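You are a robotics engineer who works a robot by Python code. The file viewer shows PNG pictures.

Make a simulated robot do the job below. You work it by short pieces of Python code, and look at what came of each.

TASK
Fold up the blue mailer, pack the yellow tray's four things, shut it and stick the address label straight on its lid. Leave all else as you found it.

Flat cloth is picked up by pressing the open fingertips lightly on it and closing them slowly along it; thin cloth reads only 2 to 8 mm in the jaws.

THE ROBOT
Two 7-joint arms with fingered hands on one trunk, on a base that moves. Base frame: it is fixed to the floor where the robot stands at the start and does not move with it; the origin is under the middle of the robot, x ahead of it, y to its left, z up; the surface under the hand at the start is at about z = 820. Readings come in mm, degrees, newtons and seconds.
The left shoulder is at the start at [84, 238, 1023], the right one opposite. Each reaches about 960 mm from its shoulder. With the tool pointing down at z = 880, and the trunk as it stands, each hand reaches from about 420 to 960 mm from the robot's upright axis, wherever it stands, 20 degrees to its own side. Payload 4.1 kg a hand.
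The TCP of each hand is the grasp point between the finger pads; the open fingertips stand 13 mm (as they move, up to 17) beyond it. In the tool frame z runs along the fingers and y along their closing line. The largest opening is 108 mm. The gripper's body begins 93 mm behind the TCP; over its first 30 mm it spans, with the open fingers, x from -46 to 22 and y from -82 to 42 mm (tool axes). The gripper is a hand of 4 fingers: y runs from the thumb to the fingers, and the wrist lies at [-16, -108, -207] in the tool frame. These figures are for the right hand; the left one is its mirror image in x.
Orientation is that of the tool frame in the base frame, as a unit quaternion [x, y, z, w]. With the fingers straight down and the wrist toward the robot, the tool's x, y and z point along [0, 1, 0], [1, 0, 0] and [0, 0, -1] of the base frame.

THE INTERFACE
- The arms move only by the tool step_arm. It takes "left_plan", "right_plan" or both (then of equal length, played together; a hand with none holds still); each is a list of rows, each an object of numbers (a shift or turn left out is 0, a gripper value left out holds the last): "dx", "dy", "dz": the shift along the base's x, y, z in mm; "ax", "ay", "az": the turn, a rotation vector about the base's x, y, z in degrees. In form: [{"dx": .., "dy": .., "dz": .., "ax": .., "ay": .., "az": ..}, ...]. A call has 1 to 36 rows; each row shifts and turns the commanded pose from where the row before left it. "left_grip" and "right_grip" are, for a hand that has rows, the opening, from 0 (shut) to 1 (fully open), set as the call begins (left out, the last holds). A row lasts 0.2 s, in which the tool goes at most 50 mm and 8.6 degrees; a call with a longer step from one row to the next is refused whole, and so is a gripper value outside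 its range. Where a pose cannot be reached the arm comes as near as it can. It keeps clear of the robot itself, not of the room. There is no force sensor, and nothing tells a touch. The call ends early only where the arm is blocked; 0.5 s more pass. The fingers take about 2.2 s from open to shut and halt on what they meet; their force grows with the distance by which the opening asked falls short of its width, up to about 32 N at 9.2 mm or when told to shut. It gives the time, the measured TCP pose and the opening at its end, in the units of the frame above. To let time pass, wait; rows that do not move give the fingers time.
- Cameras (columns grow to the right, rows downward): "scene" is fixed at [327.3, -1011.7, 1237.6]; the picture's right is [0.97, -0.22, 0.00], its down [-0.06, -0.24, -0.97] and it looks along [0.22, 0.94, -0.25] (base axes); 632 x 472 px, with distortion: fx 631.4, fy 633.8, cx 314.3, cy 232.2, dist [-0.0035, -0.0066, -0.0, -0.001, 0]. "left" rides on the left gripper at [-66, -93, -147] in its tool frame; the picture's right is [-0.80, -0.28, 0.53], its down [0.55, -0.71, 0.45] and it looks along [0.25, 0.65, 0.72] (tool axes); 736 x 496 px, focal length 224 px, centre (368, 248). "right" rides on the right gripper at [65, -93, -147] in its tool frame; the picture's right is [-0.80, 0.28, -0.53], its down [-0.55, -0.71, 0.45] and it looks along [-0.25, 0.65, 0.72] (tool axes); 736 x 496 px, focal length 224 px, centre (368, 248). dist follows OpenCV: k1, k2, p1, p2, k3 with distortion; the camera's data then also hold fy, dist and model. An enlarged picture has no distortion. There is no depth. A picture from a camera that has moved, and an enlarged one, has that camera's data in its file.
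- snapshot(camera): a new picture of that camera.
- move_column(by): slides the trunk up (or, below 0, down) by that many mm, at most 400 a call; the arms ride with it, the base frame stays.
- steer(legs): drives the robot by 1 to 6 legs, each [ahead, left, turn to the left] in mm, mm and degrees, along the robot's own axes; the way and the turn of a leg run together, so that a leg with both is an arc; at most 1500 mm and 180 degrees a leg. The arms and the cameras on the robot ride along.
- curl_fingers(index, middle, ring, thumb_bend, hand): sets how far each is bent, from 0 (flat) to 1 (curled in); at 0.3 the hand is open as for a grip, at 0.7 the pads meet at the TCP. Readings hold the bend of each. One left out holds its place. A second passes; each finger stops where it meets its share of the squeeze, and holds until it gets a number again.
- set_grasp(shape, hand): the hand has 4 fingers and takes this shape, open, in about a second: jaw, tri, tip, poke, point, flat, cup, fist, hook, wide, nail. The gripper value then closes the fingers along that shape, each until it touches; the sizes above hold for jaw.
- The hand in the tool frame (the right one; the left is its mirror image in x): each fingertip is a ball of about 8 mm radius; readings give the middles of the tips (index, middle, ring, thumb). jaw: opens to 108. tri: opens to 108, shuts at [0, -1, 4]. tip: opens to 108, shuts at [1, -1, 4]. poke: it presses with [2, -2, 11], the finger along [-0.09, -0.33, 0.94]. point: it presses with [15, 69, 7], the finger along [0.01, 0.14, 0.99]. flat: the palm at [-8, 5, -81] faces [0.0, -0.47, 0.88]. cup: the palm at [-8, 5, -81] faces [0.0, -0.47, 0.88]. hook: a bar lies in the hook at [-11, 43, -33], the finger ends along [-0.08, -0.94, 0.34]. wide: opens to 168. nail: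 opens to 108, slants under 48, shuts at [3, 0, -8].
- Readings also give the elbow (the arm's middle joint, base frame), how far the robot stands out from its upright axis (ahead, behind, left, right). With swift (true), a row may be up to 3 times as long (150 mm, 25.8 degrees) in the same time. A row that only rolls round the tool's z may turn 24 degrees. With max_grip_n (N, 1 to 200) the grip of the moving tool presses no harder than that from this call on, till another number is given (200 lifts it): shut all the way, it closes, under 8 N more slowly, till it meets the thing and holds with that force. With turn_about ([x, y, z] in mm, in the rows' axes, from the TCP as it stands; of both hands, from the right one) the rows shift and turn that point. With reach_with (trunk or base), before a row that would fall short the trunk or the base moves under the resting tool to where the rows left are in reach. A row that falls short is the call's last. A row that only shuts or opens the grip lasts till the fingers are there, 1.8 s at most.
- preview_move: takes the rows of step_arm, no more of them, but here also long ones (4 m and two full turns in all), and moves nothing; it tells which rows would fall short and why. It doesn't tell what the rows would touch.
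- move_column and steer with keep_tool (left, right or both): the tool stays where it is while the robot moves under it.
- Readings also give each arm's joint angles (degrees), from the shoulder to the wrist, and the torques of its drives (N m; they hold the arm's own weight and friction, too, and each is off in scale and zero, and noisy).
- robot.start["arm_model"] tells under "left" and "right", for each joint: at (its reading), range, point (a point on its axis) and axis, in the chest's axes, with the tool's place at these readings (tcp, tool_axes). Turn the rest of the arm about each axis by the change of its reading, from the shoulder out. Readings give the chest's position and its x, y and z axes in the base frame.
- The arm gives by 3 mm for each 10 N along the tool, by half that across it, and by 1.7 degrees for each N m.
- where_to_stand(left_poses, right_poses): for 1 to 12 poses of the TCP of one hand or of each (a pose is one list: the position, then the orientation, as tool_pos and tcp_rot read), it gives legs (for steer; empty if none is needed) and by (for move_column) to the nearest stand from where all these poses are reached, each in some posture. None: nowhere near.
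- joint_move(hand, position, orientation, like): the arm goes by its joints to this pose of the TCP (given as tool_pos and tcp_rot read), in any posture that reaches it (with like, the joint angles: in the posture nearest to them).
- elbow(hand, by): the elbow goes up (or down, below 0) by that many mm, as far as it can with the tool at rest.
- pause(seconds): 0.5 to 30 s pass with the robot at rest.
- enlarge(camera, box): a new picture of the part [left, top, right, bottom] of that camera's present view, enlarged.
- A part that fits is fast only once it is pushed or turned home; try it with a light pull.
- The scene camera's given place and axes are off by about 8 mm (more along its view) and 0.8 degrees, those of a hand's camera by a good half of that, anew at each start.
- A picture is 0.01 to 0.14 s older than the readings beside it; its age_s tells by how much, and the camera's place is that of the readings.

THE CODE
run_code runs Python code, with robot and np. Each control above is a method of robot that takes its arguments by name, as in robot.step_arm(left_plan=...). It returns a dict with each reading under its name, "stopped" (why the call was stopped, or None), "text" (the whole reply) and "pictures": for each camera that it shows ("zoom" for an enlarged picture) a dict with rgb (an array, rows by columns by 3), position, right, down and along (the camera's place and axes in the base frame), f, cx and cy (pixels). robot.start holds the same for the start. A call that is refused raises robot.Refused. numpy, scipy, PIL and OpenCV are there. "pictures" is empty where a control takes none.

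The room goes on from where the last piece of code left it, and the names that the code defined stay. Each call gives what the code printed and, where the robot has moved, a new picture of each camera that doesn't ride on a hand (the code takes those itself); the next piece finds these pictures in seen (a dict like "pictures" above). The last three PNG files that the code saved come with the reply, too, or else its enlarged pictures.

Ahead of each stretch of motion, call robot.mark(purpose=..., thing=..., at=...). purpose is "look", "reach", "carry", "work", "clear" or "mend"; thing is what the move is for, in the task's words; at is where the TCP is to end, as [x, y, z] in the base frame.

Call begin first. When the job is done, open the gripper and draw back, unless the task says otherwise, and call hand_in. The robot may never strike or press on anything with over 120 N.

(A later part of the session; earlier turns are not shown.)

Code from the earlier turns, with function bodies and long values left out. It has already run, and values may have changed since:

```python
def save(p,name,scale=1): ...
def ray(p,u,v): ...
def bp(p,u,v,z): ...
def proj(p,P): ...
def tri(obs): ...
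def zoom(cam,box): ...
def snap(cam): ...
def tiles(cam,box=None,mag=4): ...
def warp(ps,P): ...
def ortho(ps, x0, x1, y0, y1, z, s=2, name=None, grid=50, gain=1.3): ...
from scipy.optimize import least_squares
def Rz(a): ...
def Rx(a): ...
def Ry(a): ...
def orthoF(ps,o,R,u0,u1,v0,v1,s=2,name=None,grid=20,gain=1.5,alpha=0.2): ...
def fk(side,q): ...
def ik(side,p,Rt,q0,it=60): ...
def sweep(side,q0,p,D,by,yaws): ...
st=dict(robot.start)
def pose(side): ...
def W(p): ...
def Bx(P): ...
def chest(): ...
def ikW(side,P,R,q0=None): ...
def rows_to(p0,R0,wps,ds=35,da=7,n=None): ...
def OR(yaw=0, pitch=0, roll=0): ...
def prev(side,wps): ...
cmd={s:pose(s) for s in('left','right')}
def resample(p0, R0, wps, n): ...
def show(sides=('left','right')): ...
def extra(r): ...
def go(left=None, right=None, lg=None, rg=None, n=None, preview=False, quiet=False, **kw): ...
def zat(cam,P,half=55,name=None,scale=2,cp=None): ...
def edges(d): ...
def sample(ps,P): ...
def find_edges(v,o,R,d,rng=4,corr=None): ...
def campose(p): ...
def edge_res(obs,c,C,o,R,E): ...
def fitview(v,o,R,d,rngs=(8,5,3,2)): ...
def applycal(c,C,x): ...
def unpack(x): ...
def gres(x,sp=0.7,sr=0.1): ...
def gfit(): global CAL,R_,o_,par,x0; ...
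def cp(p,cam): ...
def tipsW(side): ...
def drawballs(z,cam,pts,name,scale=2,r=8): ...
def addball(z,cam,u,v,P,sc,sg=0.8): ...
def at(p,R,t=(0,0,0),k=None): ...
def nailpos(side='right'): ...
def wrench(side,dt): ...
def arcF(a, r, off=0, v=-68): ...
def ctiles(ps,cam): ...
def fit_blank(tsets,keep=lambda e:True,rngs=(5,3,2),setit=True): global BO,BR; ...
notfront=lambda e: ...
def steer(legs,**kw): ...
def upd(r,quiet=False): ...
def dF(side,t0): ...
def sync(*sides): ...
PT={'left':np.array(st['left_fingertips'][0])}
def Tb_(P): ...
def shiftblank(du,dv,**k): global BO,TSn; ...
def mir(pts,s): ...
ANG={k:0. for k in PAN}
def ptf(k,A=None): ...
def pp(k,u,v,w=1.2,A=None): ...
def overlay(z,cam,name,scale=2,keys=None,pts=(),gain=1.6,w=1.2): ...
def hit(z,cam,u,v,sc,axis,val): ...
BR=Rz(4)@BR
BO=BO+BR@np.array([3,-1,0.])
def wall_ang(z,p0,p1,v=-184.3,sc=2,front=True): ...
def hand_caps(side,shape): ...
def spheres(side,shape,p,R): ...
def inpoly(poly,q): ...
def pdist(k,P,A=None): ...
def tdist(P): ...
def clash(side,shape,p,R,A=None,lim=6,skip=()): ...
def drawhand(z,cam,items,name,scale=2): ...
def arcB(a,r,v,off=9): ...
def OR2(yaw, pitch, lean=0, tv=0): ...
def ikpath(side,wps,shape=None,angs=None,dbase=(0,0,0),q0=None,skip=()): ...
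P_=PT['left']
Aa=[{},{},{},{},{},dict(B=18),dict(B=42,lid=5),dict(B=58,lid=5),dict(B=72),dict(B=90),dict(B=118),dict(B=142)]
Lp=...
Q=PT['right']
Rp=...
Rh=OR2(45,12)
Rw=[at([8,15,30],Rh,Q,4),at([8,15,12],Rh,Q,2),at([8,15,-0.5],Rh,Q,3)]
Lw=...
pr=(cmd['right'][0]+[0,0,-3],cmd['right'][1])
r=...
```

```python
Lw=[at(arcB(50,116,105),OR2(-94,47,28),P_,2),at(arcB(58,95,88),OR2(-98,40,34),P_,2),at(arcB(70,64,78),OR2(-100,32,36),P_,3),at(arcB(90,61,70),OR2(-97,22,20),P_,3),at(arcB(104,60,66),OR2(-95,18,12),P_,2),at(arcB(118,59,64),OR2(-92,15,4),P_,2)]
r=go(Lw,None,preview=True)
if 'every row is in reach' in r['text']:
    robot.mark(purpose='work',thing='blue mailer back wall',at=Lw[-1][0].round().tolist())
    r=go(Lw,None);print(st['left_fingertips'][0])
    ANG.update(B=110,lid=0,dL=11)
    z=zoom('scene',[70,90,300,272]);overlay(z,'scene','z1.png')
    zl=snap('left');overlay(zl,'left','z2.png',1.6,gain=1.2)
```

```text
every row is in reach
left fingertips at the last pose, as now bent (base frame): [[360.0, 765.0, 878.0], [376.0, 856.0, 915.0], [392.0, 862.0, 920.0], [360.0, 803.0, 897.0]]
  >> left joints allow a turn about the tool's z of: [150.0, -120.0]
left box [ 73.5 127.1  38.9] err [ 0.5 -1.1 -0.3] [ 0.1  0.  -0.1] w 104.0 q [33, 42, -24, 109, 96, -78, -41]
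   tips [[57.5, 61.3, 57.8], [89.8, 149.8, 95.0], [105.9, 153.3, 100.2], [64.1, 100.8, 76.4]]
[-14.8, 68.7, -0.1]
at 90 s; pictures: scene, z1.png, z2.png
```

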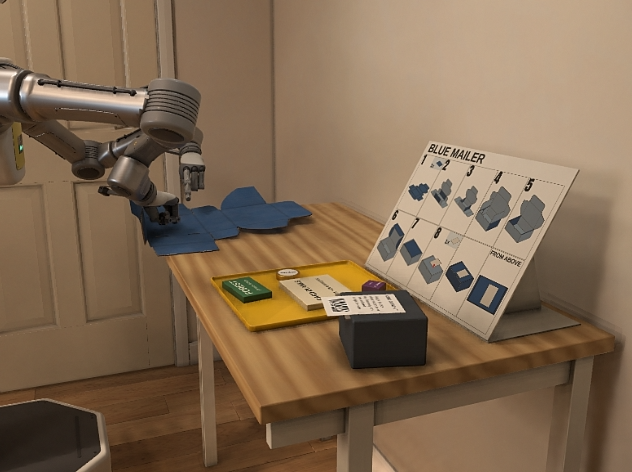

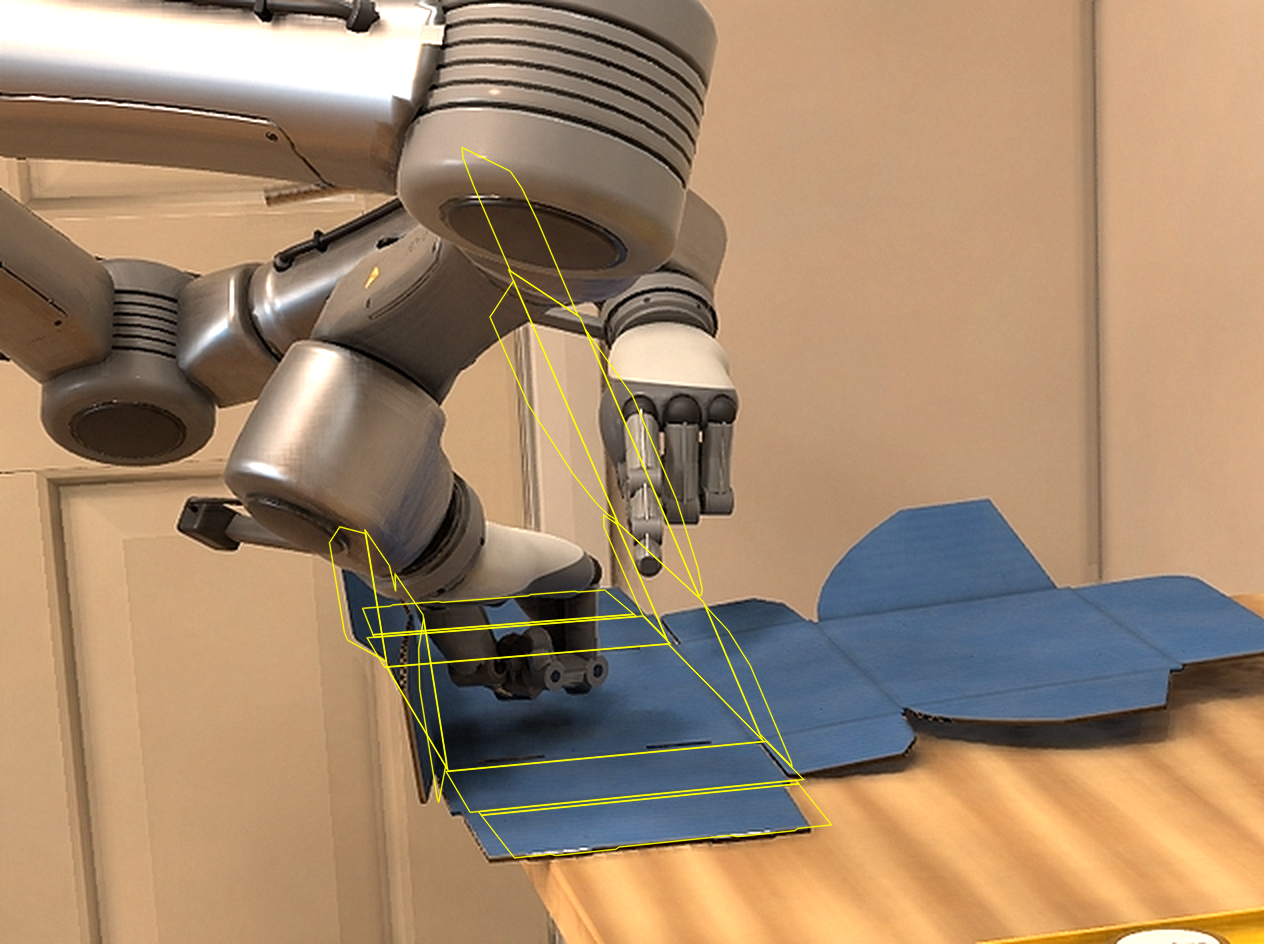

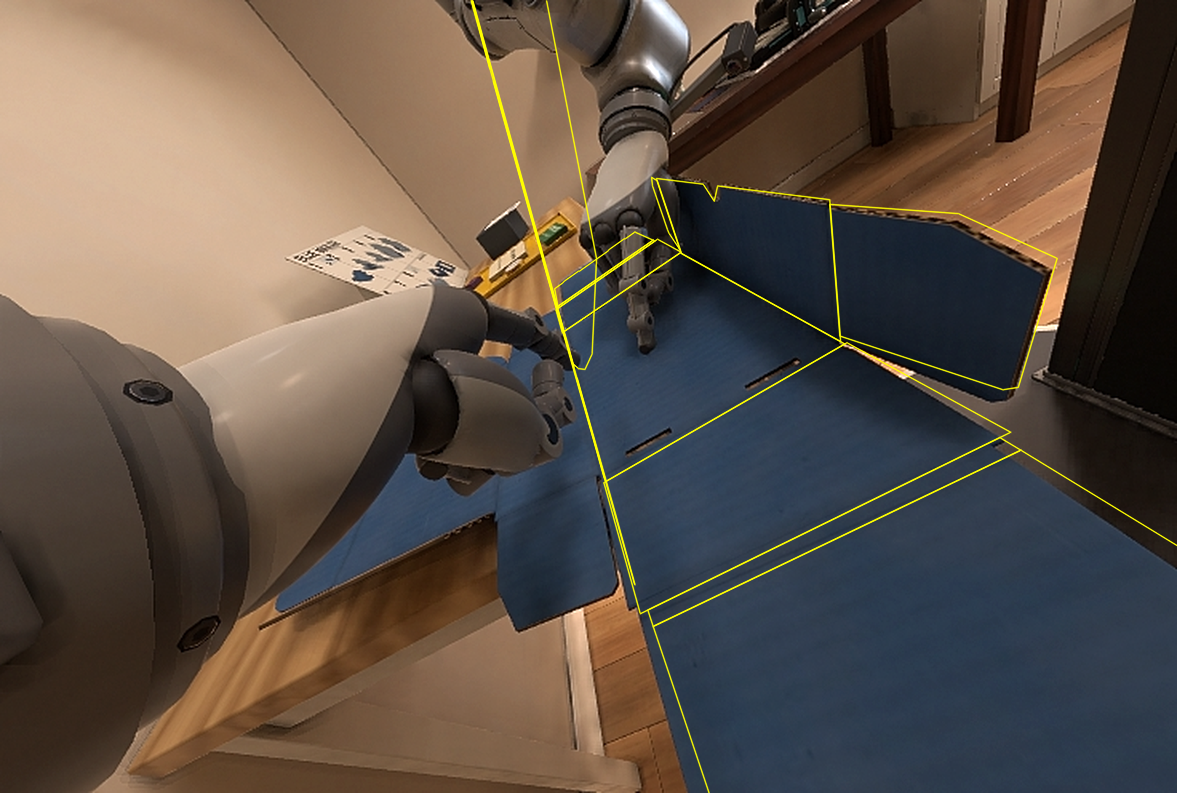

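```python
def fitpts(obs,free,pose_free=True,setit=True):
    # obs: (picture, cam, scale, px, py, panel, u, v, w)
    global BO,BR
    def f(x):
        A=dict(ANG);A.update(zip(free,x[3:]));R=Rz(x[2])@BR;o=BO+BR@np.array([x[0],x[1],0]);out=[]
        for z,cam,sc,px,py,k,u,v,w in obs:
            q=cp(z,cam);P=o+R@pp(k,u,v,w,A);d=(P-q['position'])@q['along']
            out+=list((proj(q,P)-np.array([px,py])/sc)*d/q['f']/(1 if cam=='scene' else 1.5))
        return np.r_[out,x[:3]/(np.array([15,15,5]) if pose_free else 0.01),(x[3:]-[ANG[k] for k in free])/60]
    s=least_squares(f,np.r_[0,0,0,[ANG[k] for k in free]]);x=s.x
    print('shift',x[:3].round(1),dict(zip(free,x[3:].round(1).tolist())),'res',np.abs(s.fun[:2*len(obs)]).reshape(-1,2).max(1).round(1))
    if setit: BO=BO+BR@np.array([x[0],x[1],0]);BR=Rz(x[2])@BR;ANG.update(zip(free,x[3:].tolist()))
ANG.update(B=9,lid=0,dL=45);BR=Rz(-1.7)@BR
za=zoom('scene',[130,170,330,270]);overlay(za,'scene','z1.png',2.3,keys=[])
```

```text
at 90 s; pictures: z1.png
```

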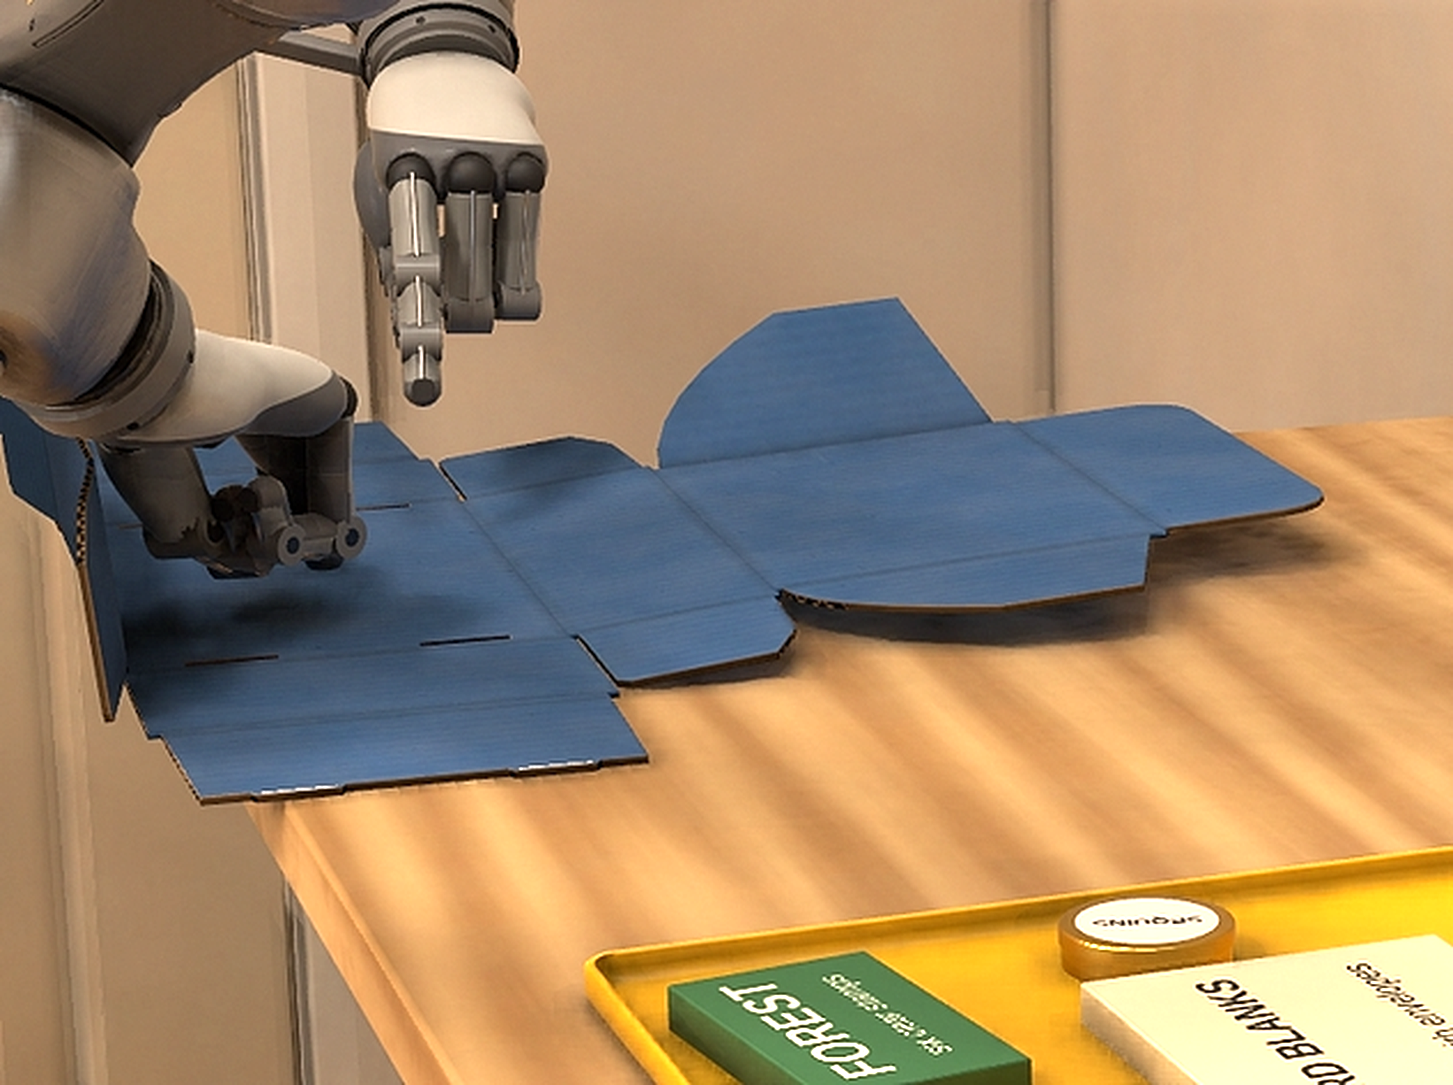

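```python
S_=lambda px,py,k,u,v,w=2.4:(za,'scene',2.3,px,py,k,u,v,w)
fitpts([S_(201,799,'IR',-70.5,-273.8),S_(648,758,'IR',70.5,-273.8),S_(231,659,'base',-41,-109),S_(465,640,'base',41,-109),S_(382,423,'IL',70.5,273.8),
 S_(1168,529,'lid',302,-105),S_(1010,421,'lid',302,105),S_(1145,585,'dR',271.8,-171.9),S_(1003,604,'dR',219,-171.9),S_(897,298,'dL',271.8,171.9),S_(776,313,'dL',219,171.9),
 S_(779,651,'eBR',135.2,-184.3),S_(573,437,'eBL',135.2,184.3),S_(108,718,'eFR',-82,-183,1.2),S_(82,565,'eFR',-135.2,-184.3,1.2)],['B','lid','dL','F','eFR'])
overlay(za,'scene','z1.png',2.3)
print(Tb_(BO),[pp('lid',u,105,0).round(1) for u in(165,175,200,260,300)])
```

```text
shift [-1.2 -3.1 -0.3] {'B': 6.8, 'lid': -3.1, 'dL': 45.0, 'F': 84.5, 'eFR': -10.0} res [0.3 0.6 0.8 1.  0.4 0.6 0.5 0.6 0.2 1.  0.2 0.2 0.8 0.1 0.5]
[-135.7238222   180.00429943    0.        ] [array([164.5, 105. ,   9.8]), array([174.5, 105. ,  10.5]), array([199.4, 105. ,  12.1]), array([259.3, 105. ,  15.9]), array([299.2, 105. ,  18.5])]
at 90 s; pictures: z1.png
```

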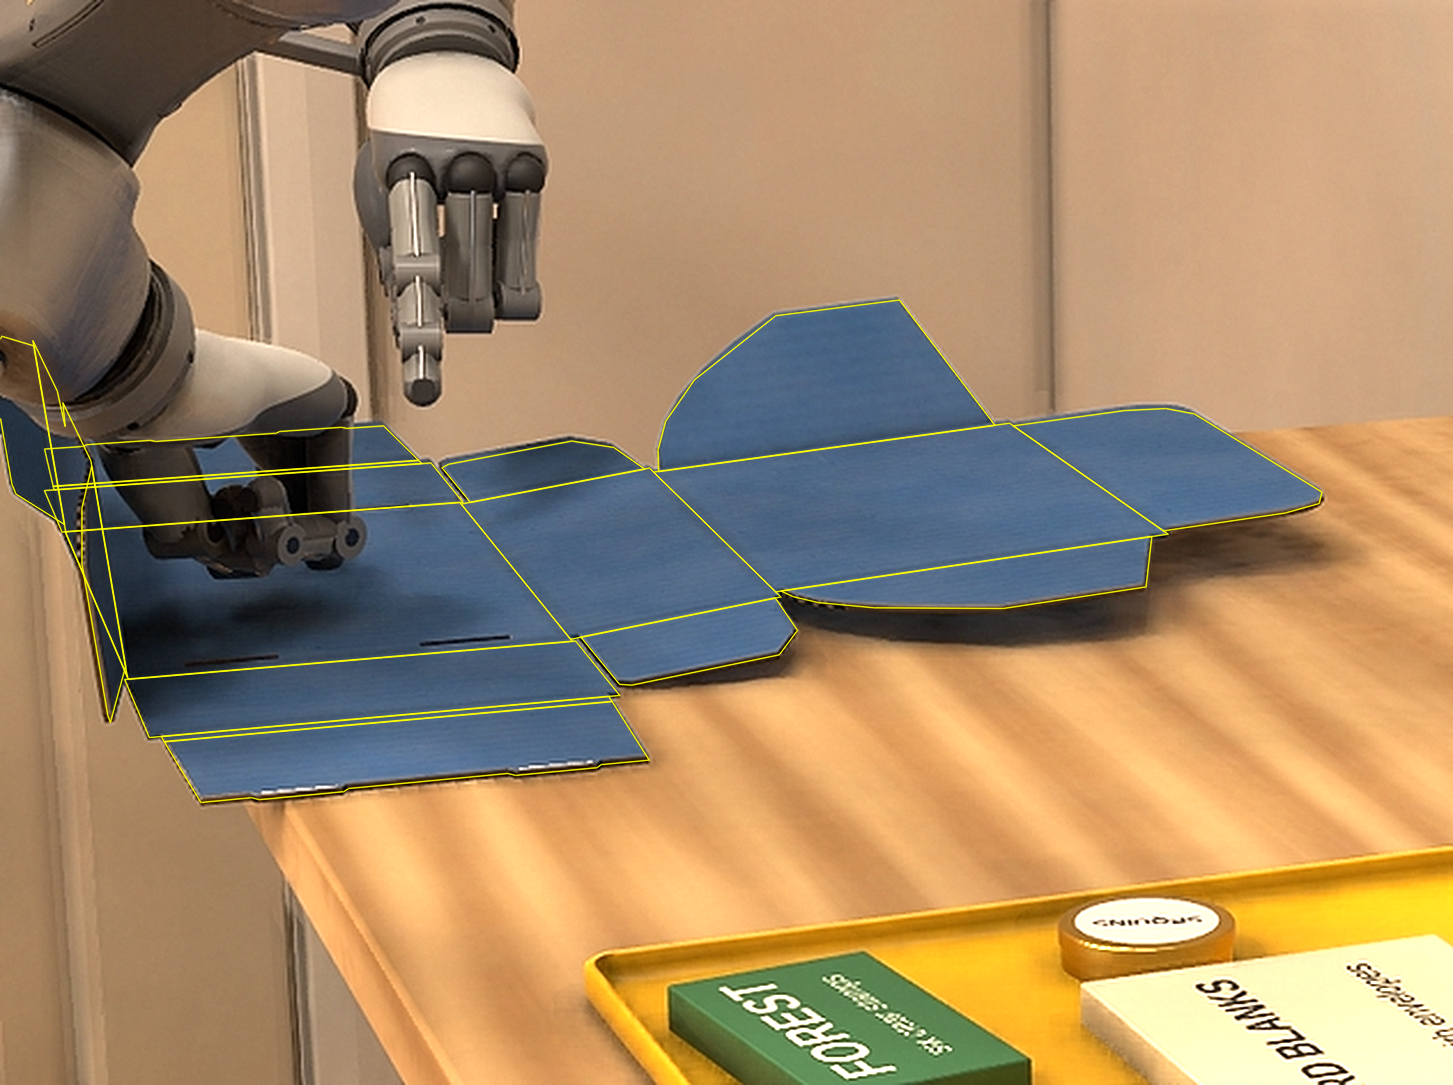

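```python
Lw=[at([130,130,110],OR2(-82,28),P_,3),at([235,200,75],OR2(-72,42),P_,4),at([252,180,14],OR2(-72,45),P_,2),at([255,135,10],OR2(-72,45),P_,2),at([255,96,10],OR2(-72,44),P_,3)]
Lw2=[at([215,90,22],OR2(-76,47,2),P_,2),at(arcB(28,104,86),OR2(-84,55,10),P_,3),at(arcB(45,98,82),OR2(-94,54,24),P_,3),at(arcB(65,96,78),OR2(-100,40,36),P_,3),at(arcB(88,95,74),OR2(-97,24,22),P_,3)]
ikpath('left',Lw+Lw2,'point',[{},{},{},{},dict(B=9)]+[dict(B=b,lid=0) for b in(16,32,46,65,88)])
r=go(Lw+Lw2,None,preview=True)
```

```text
[137 191  79] [ 33  45 -15  97 107 -73 -53] e 0.0 mg 42 elb [-200.  468.  142.] 
[234 252  30] [ 38  31   3  63 104 -82 -74] e 0.0 mg 33 elb [-155.  396.  118.] 
[252 230 -33] [ 44  24  11  42  96 -86 -89] e 0.0 mg 29 elb [-118.  349.  128.] 
[255 185 -37] [ 42  21   7  49  97 -82 -86] e 0.0 mg 33 elb [-126.  331.  109.] index/table:1
[255 147 -36] [ 40  20   2  55  97 -76 -81] e 0.0 mg 39 elb [-135.  322.   96.] index/lid:-5 index/dL:-7 index/table:1 thumb/table:-0
[217 138 -27] [ 35  21   0  63 102 -78 -77] e 0.0 mg 37 elb [-160.  336.   78.] index/lid:-6 index/dL:-6 thumb/table:3
[174 126 -14] [ 34  20   1  62 110 -86 -73] e 0.0 mg 29 elb [-168.  334.   70.] index/lid:-3 index/dL:-3
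[147 120   7] [ 38  21  -1  57 115 -94 -60] e 0.0 mg 21 elb [-148.  334.   88.] index/lid:-1 index/dL:-1
[119 126  36] [  43   27  -12   58  119 -100  -47] e 0.0 mg 15 elb [-125.  354.  123.] index/lid:-1
[100 133  62] [ 44  39 -27  82 118 -88 -47] e 0.0 mg 27 elb [-136.  420.  163.] index/lid:-1
every row is in reach
left fingertips at the last pose, as now bent (base frame): [[392.0, 773.0, 917.0], [424.0, 868.0, 926.0], [441.0, 873.0, 925.0], [400.0, 815.0, 925.0]]
at 90 s; pictures: scene
```

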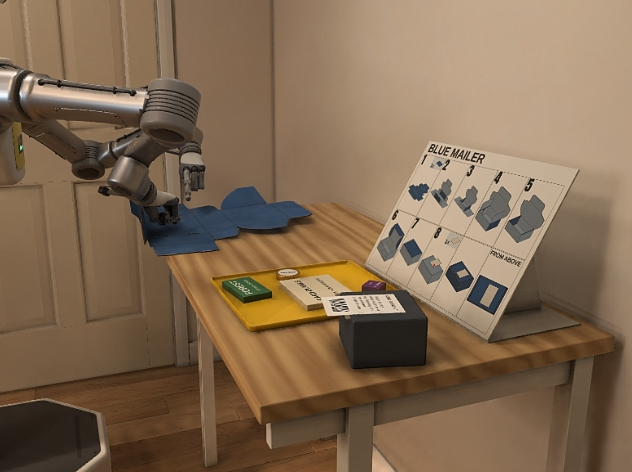

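```python
sync('left')
Lw=[at([130,130,110],OR2(-82,26),P_,3),at([235,200,75],OR2(-72,38),P_,4),at([254,180,16],OR2(-72,40),P_,2),at([258,135,10.5],OR2(-72,40),P_,2),at([258,98,10.5],OR2(-72,39),P_,3)]
robot.mark(purpose='mend',thing='blue mailer back wall',at=Lw[-1][0].round().tolist())
r=go(Lw,None);print(st['left_fingertips'][0])
za=zoom('scene',[130,170,330,270]);overlay(za,'scene','z1.png',2.3)
zl=zat('left',tipsW('left')[0],130);overlay(zl,'left','z2.png',1.6,gain=1.8,keys=[])
```

```text
>> left joints allow a turn about the tool's z of: [30.0, -230.0]
left box [257.2 152.3 -31.7] err [ 0.7 -0.1 -0.2] [-0.2  0.   0. ] w 0.0 q [40, 26, -11, 60, 104, -69, -77]
   tips [[259.7, 97.2, 11.8], [254.4, 198.3, 10.8], [267.3, 209.1, 14.9], [249.7, 140.2, 12.8]]
[-14.8, 68.7, -0.1]
at 94 s; pictures: scene, z1.png, z2.png
```

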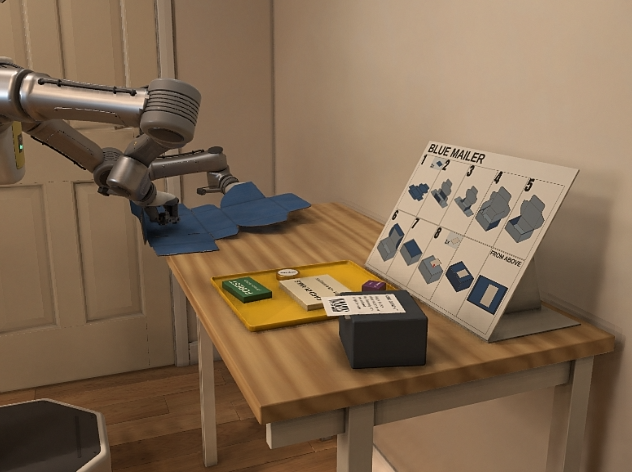

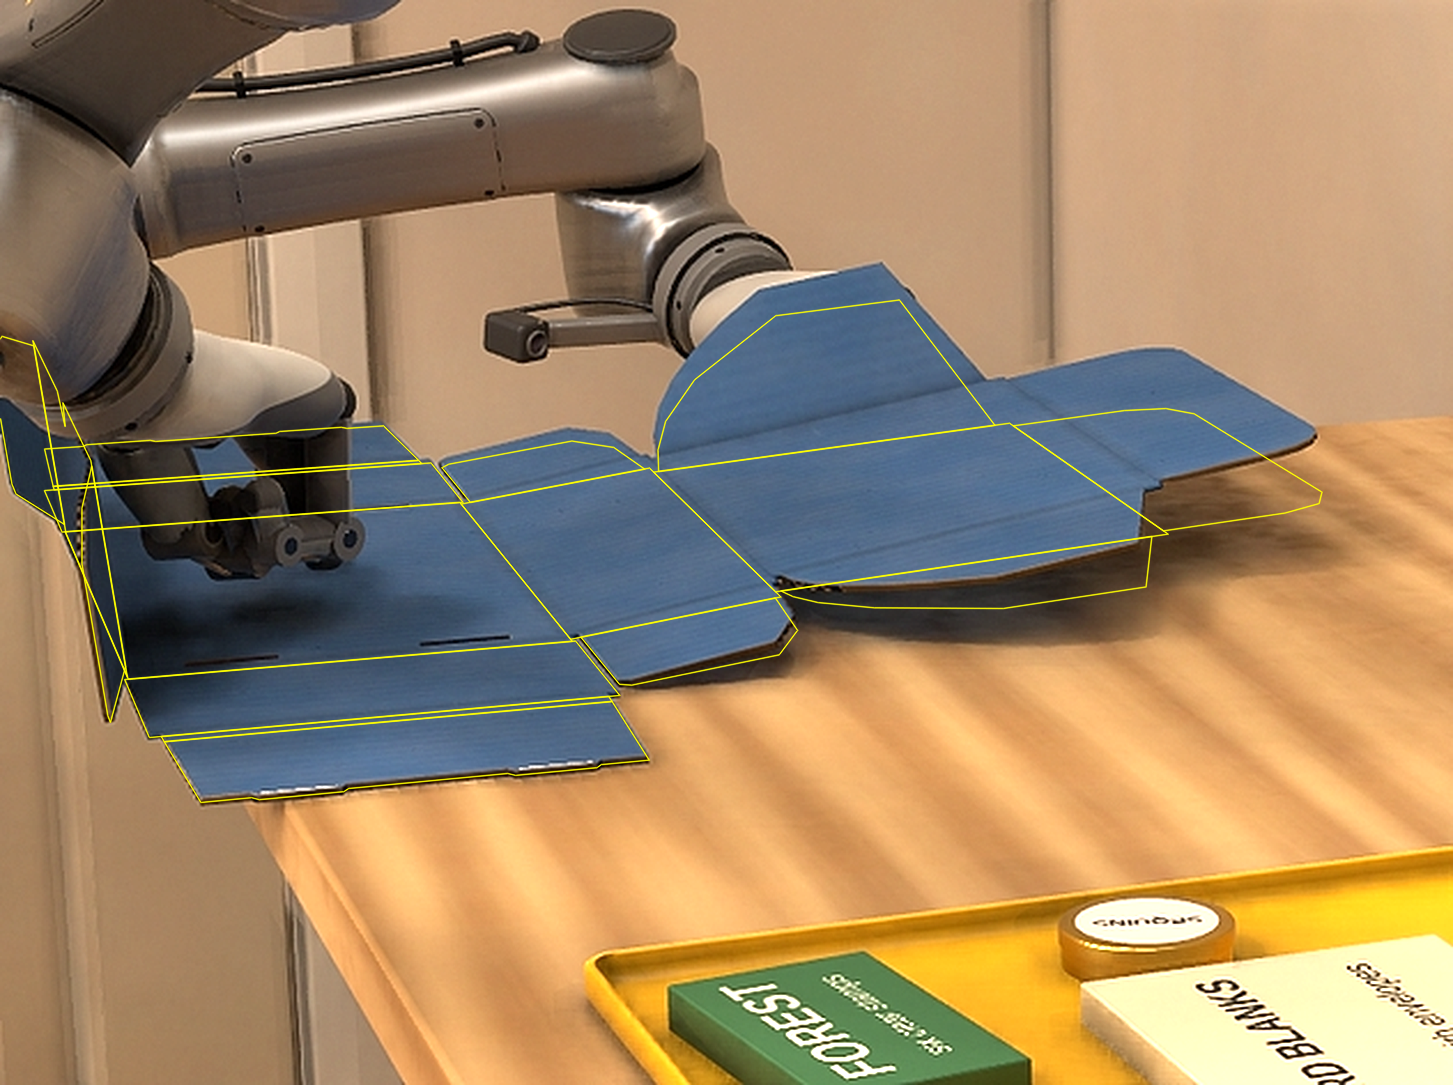

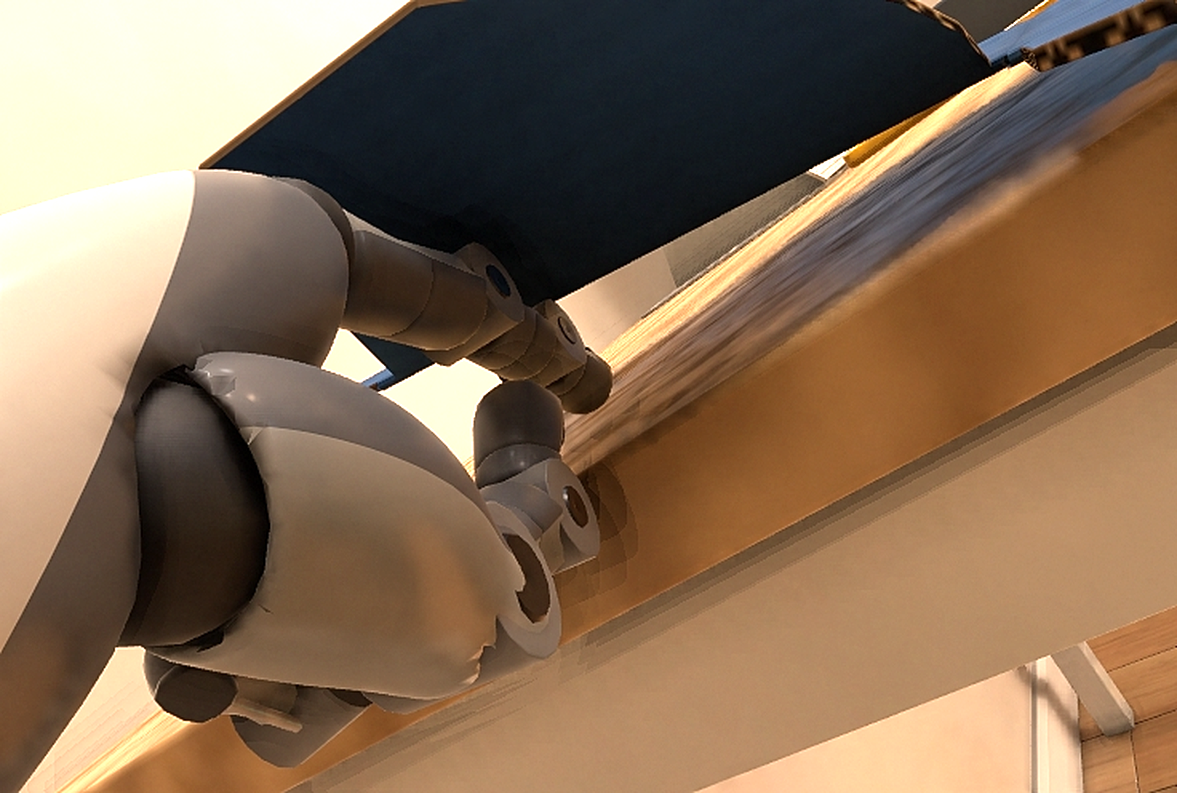

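```python
Lw2=[at([250,86,20],OR2(-73,41,0),P_,1),at([212,84,25],OR2(-76,45,2),P_,2),at(arcB(26,104,80),OR2(-84,52,10),P_,3),at(arcB(45,97,74),OR2(-94,52,24),P_,3)]
robot.mark(purpose='work',thing='blue mailer back wall',at=Lw2[-1][0].round().tolist())
r=go(Lw2,None);print(st['left_fingertips'][0])
ANG.update(B=45,lid=2)
za=zoom('scene',[130,120,330,270]);overlay(za,'scene','z1.png',2.3)
zl=zat('left',tipsW('left')[0],160);overlay(zl,'left','z2.png',1.6,gain=1.8,keys=[])
```

```text
>> left joints allow a turn about the tool's z of: [20.0, -220.0]
left box [147.9 115.5   7.2] err [ 1.4  1.3 -0.7] [-0.1  0.3  0.3] w 0.0 q [38, 26, -10, 60, 121, -89, -61]
   tips [[154.3, 74.6, 64.0], [174.5, 167.7, 29.7], [190.1, 173.7, 25.4], [156.3, 118.8, 52.5]]
[-14.8, 68.7, -0.1]
at 96 s; pictures: scene, z1.png, z2.png
```

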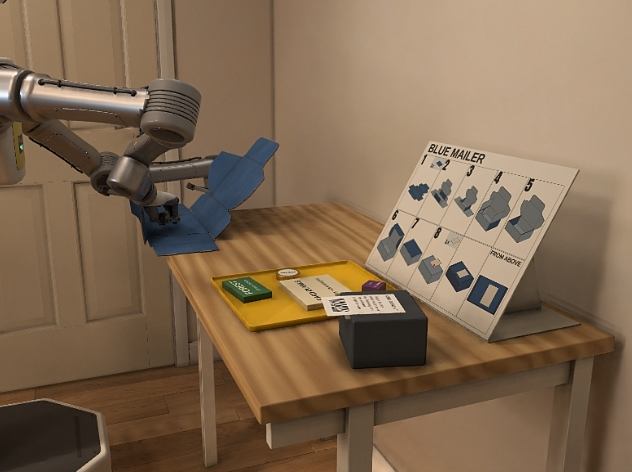

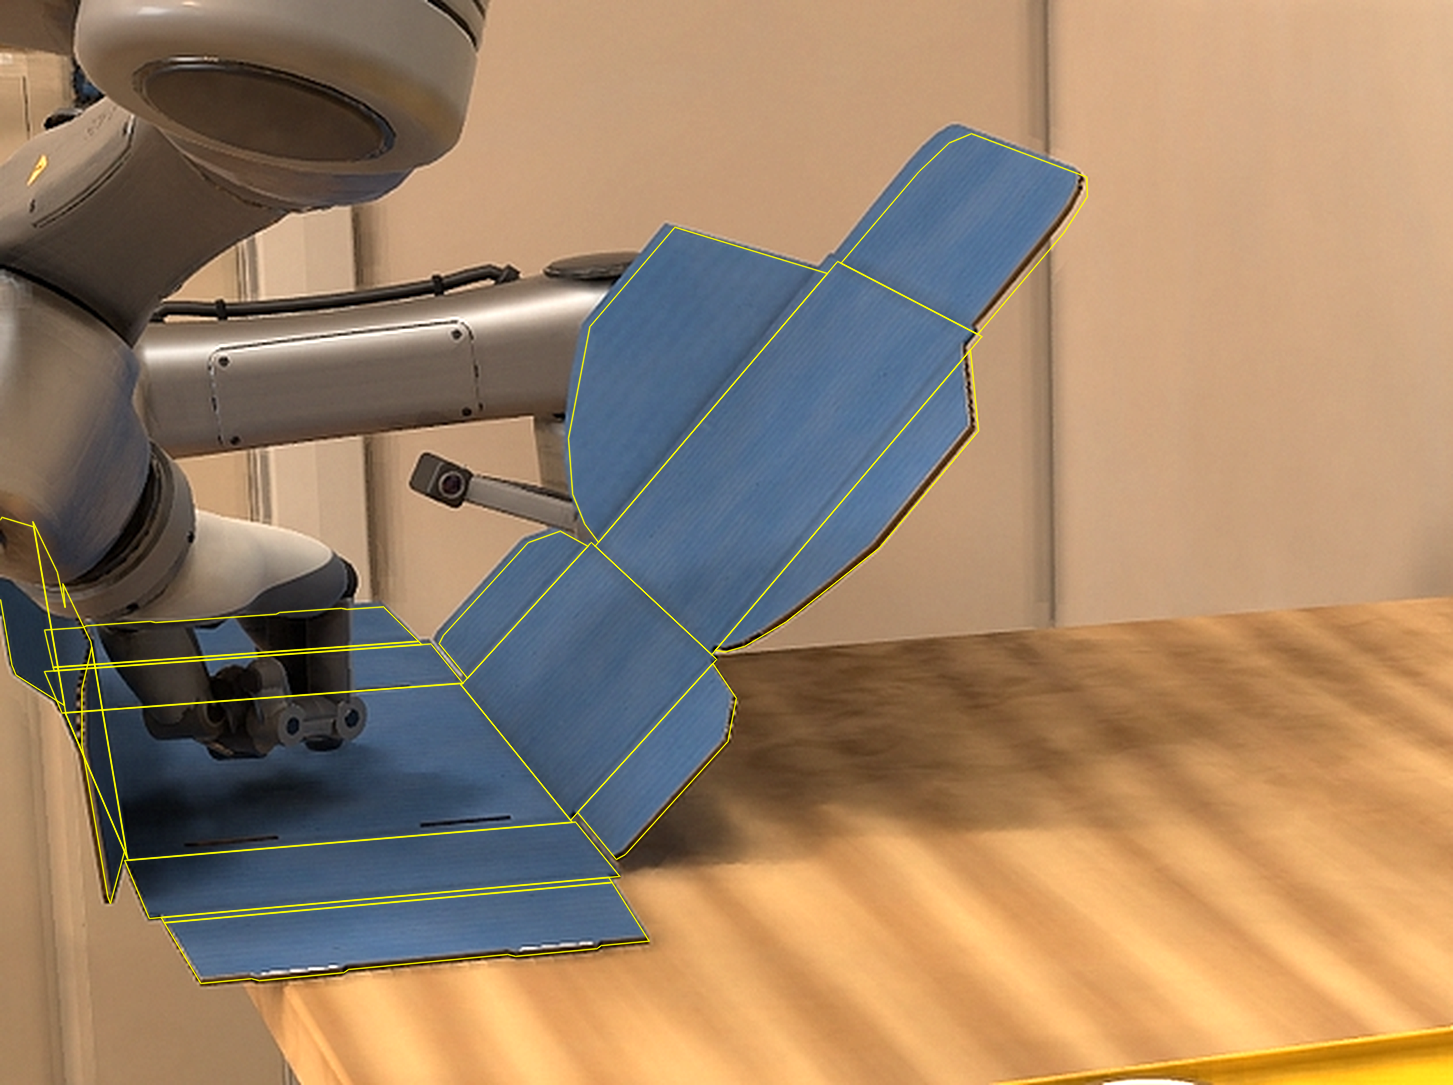

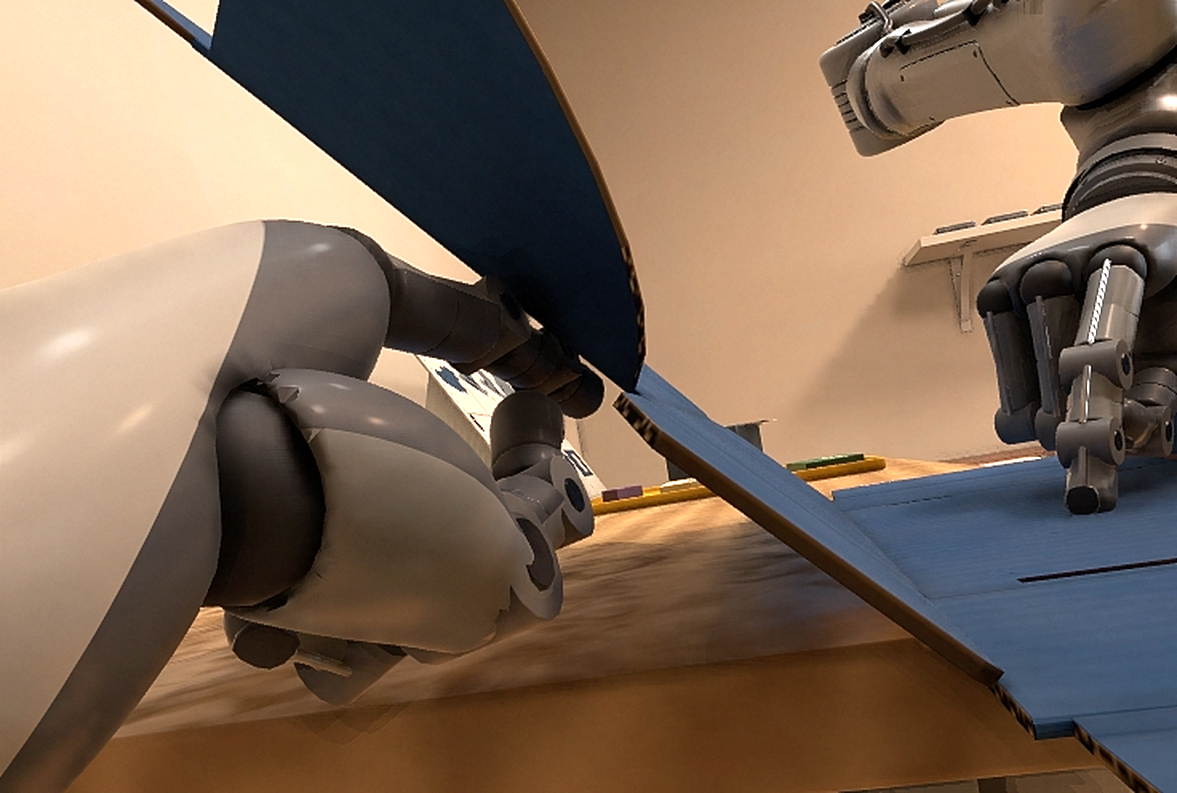

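```python
Lw2=[at(arcB(65,95,70),OR2(-100,40,35),P_,3),at(arcB(88,93,66),OR2(-97,24,22),P_,3),at(arcB(101,92,65),OR2(-95,19,13),P_,2),at(arcB(114,91,64),OR2(-93,15,5),P_,2)]
robot.mark(purpose='work',thing='blue mailer back wall',at=Lw2[-1][0].round().tolist())
r=go(Lw2,None);print(st['left_fingertips'][0]);show(['right'])
ANG.update(B=110,lid=3)
za=zoom('scene',[70,90,300,272]);overlay(za,'scene','z1.png',2.3)
zl=snap('left');overlay(zl,'left','z2.png',1.6,gain=1.5,keys=[])
zr=snap('right');overlay(zr,'right','z3.png',1.6,gain=1.5)
```

```text
>> left joints allow a turn about the tool's z of: [150.0, -180.0]
left box [ 64.1 126.7  71.4] err [-0.7 -1.1  2.1] [-0.3  0.1  0.3] w 0.0 q [35, 42, -22, 110, 99, -82, -39]
   tips [[47.8, 61.3, 91.2], [81.7, 149.8, 127.1], [97.9, 153.1, 131.9], [55.2, 102.5, 109.6]]
[-14.8, 68.7, -0.1]
right box [-24.3 -41.8  -9.7] err [ 0.5 -1.7  7.5] [ 1.9 -1.2  0.1] w 103.7 q [76, 51, -96, 133, -166, 51, -96]
   tips [[9.7, 16.2, 6.9], [-32.2, -66.0, 47.4], [-23.1, -81.4, 53.3], [-15.6, -16.1, 27.8]]
at 99 s; pictures: scene, z1.png, z2.png, z3.png
```

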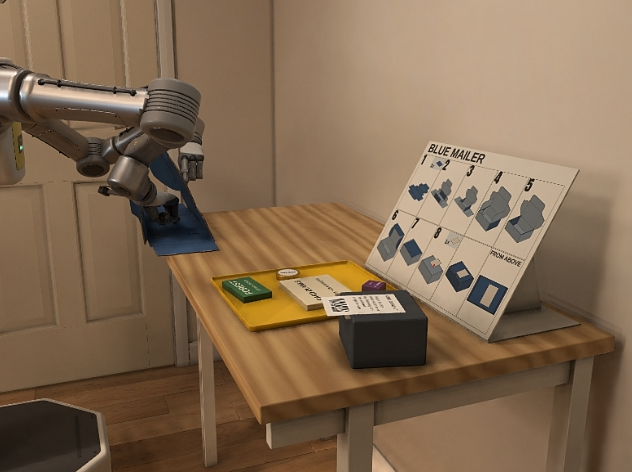

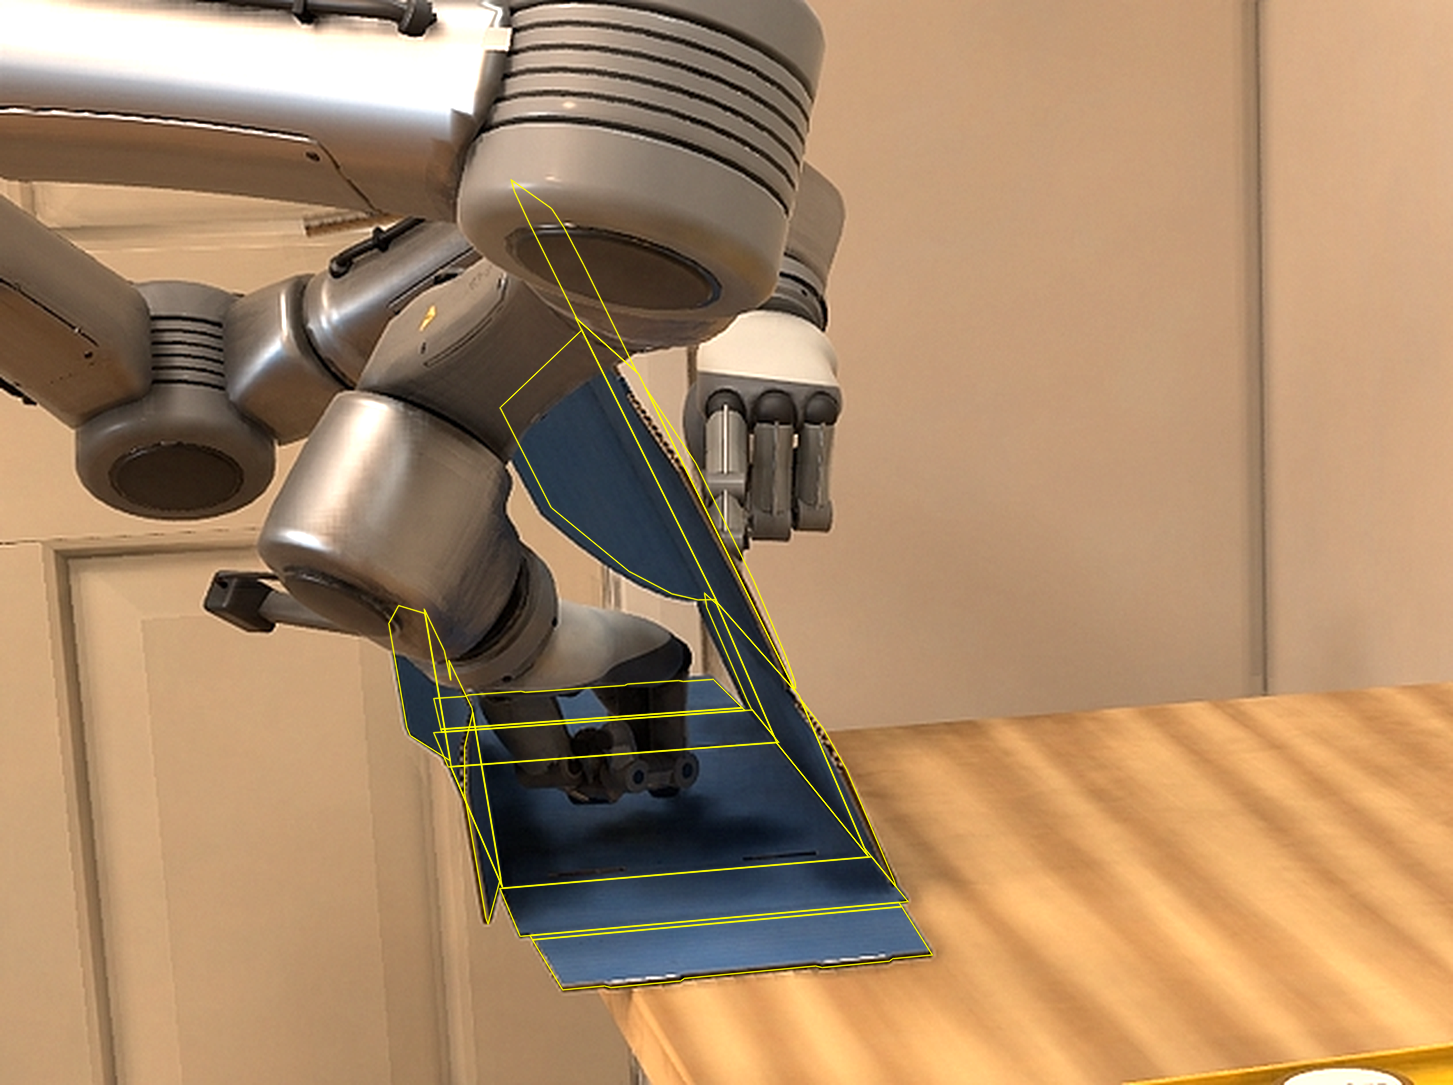

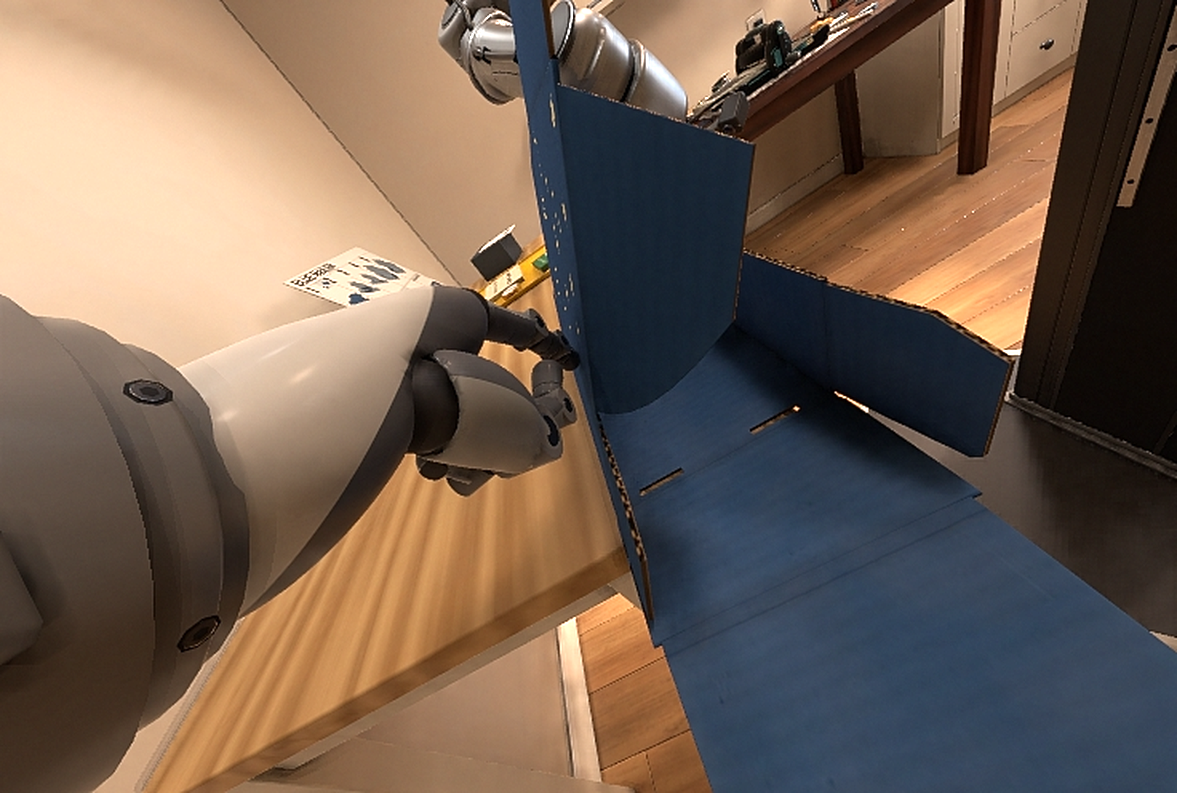

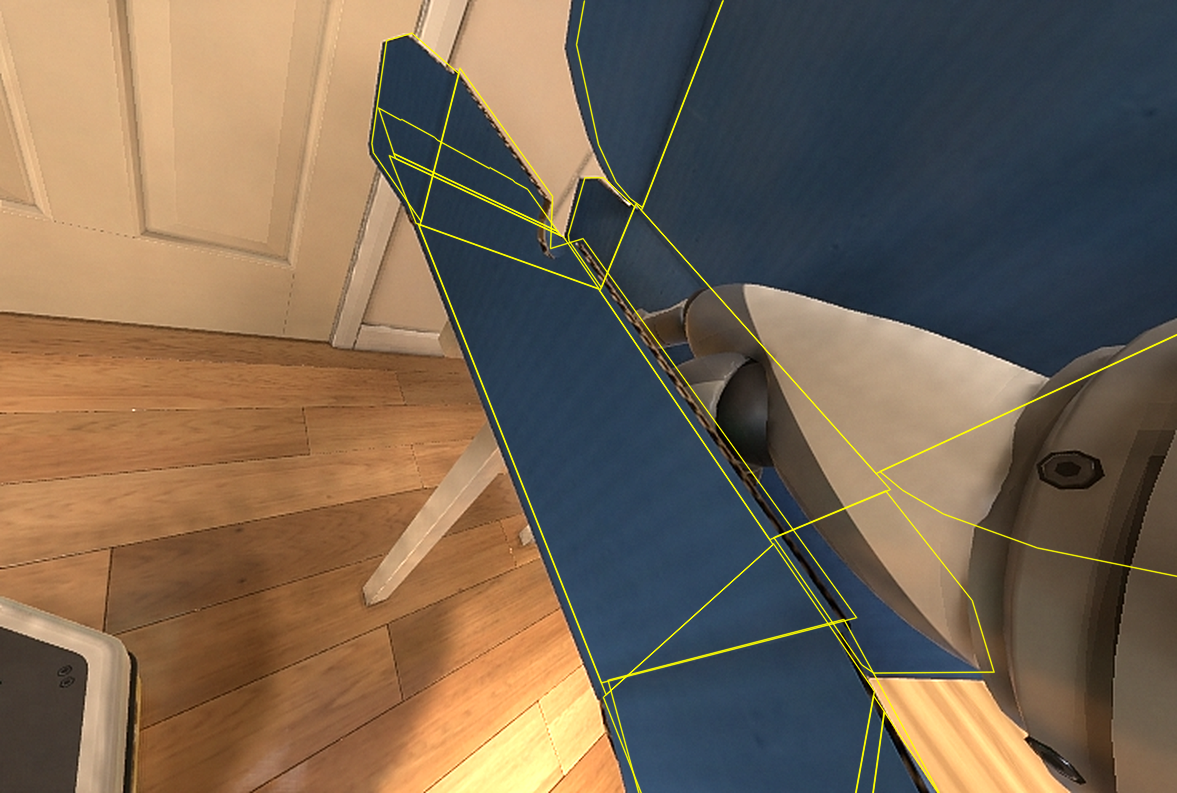

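```python
ANG.update(B=111,lid=4)
tipR=Bx(cmd['right'][0]+cmd['right'][1]@Q);print(tipR)
Rh2=OR2(45,20)
for B,l in((118,5),(121,5),(124,5)):
    w=at([9.7,16,7],Rh2,Q);print(B,clash('right','point',*w,dict(ANG,B=B,lid=l),lim=10))
Rout=[at([6,14,17],Rh2,Q,1),at([0,-60,19],Rh2,Q,2),at([0,-150,22],OR2(50,20),Q,3),at([0,-235,35],OR2(55,18),Q,3)]
ikpath('right',Rout,'point',[dict(B=121,lid=5)]*3+[dict(B=143,lid=7)])
r=go(None,[at(tipR+[0,0,1],Rh2,Q,2)]+Rout,preview=True)
```

```text
[ 8.67884609 18.41017757 -3.5       ]
118 index/base:-4 middle/base:10 thumb/base:7 thumb/F:-5 palm/F:-3 wrist/F:-10 palm/eFR:1 wrist/eFR:-11 index/table:-2 thumb/table:9
121 index/base:-4 middle/base:10 thumb/base:7 thumb/F:-5 palm/F:-3 wrist/F:-10 palm/lid:6 palm/eFR:1 wrist/eFR:-11 index/table:-2 thumb/table:9
124 index/base:-4 middle/base:10 thumb/base:7 thumb/F:-5 palm/F:-3 wrist/F:-10 palm/lid:-0 palm/eFR:1 wrist/eFR:-11 index/table:-2 thumb/table:9
[-28 -41  -6] [  39   51  -59  133 -160   53 -131] e 0.0 mg 4 elb [-159. -510.  170.] index/base:6 thumb/F:-7 wrist/F:0 palm/lid:3 wrist/eFR:-1
[ -34 -115   -4] [  29   63  -50  134 -153   43 -140] e 0.0 mg 10 elb [-226. -571.  194.] thumb/eFR:-3
[ -29 -208   -1] [  36   82  -63  128 -141   15 -147] e 0.0 mg 16 elb [-257. -618.  309.] 
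[ -24 -296   14] [  80   92 -116  121 -148   -9 -136] e 0.0 mg 16 elb [-243. -607.  435.] 
every row is in reach
right fingertips at the last pose, as now bent (base frame): [[345.0, 456.0, 856.0], [327.0, 364.0, 891.0], [339.0, 352.0, 897.0], [330.0, 418.0, 874.0]]
at 99 s; pictures: scene
```

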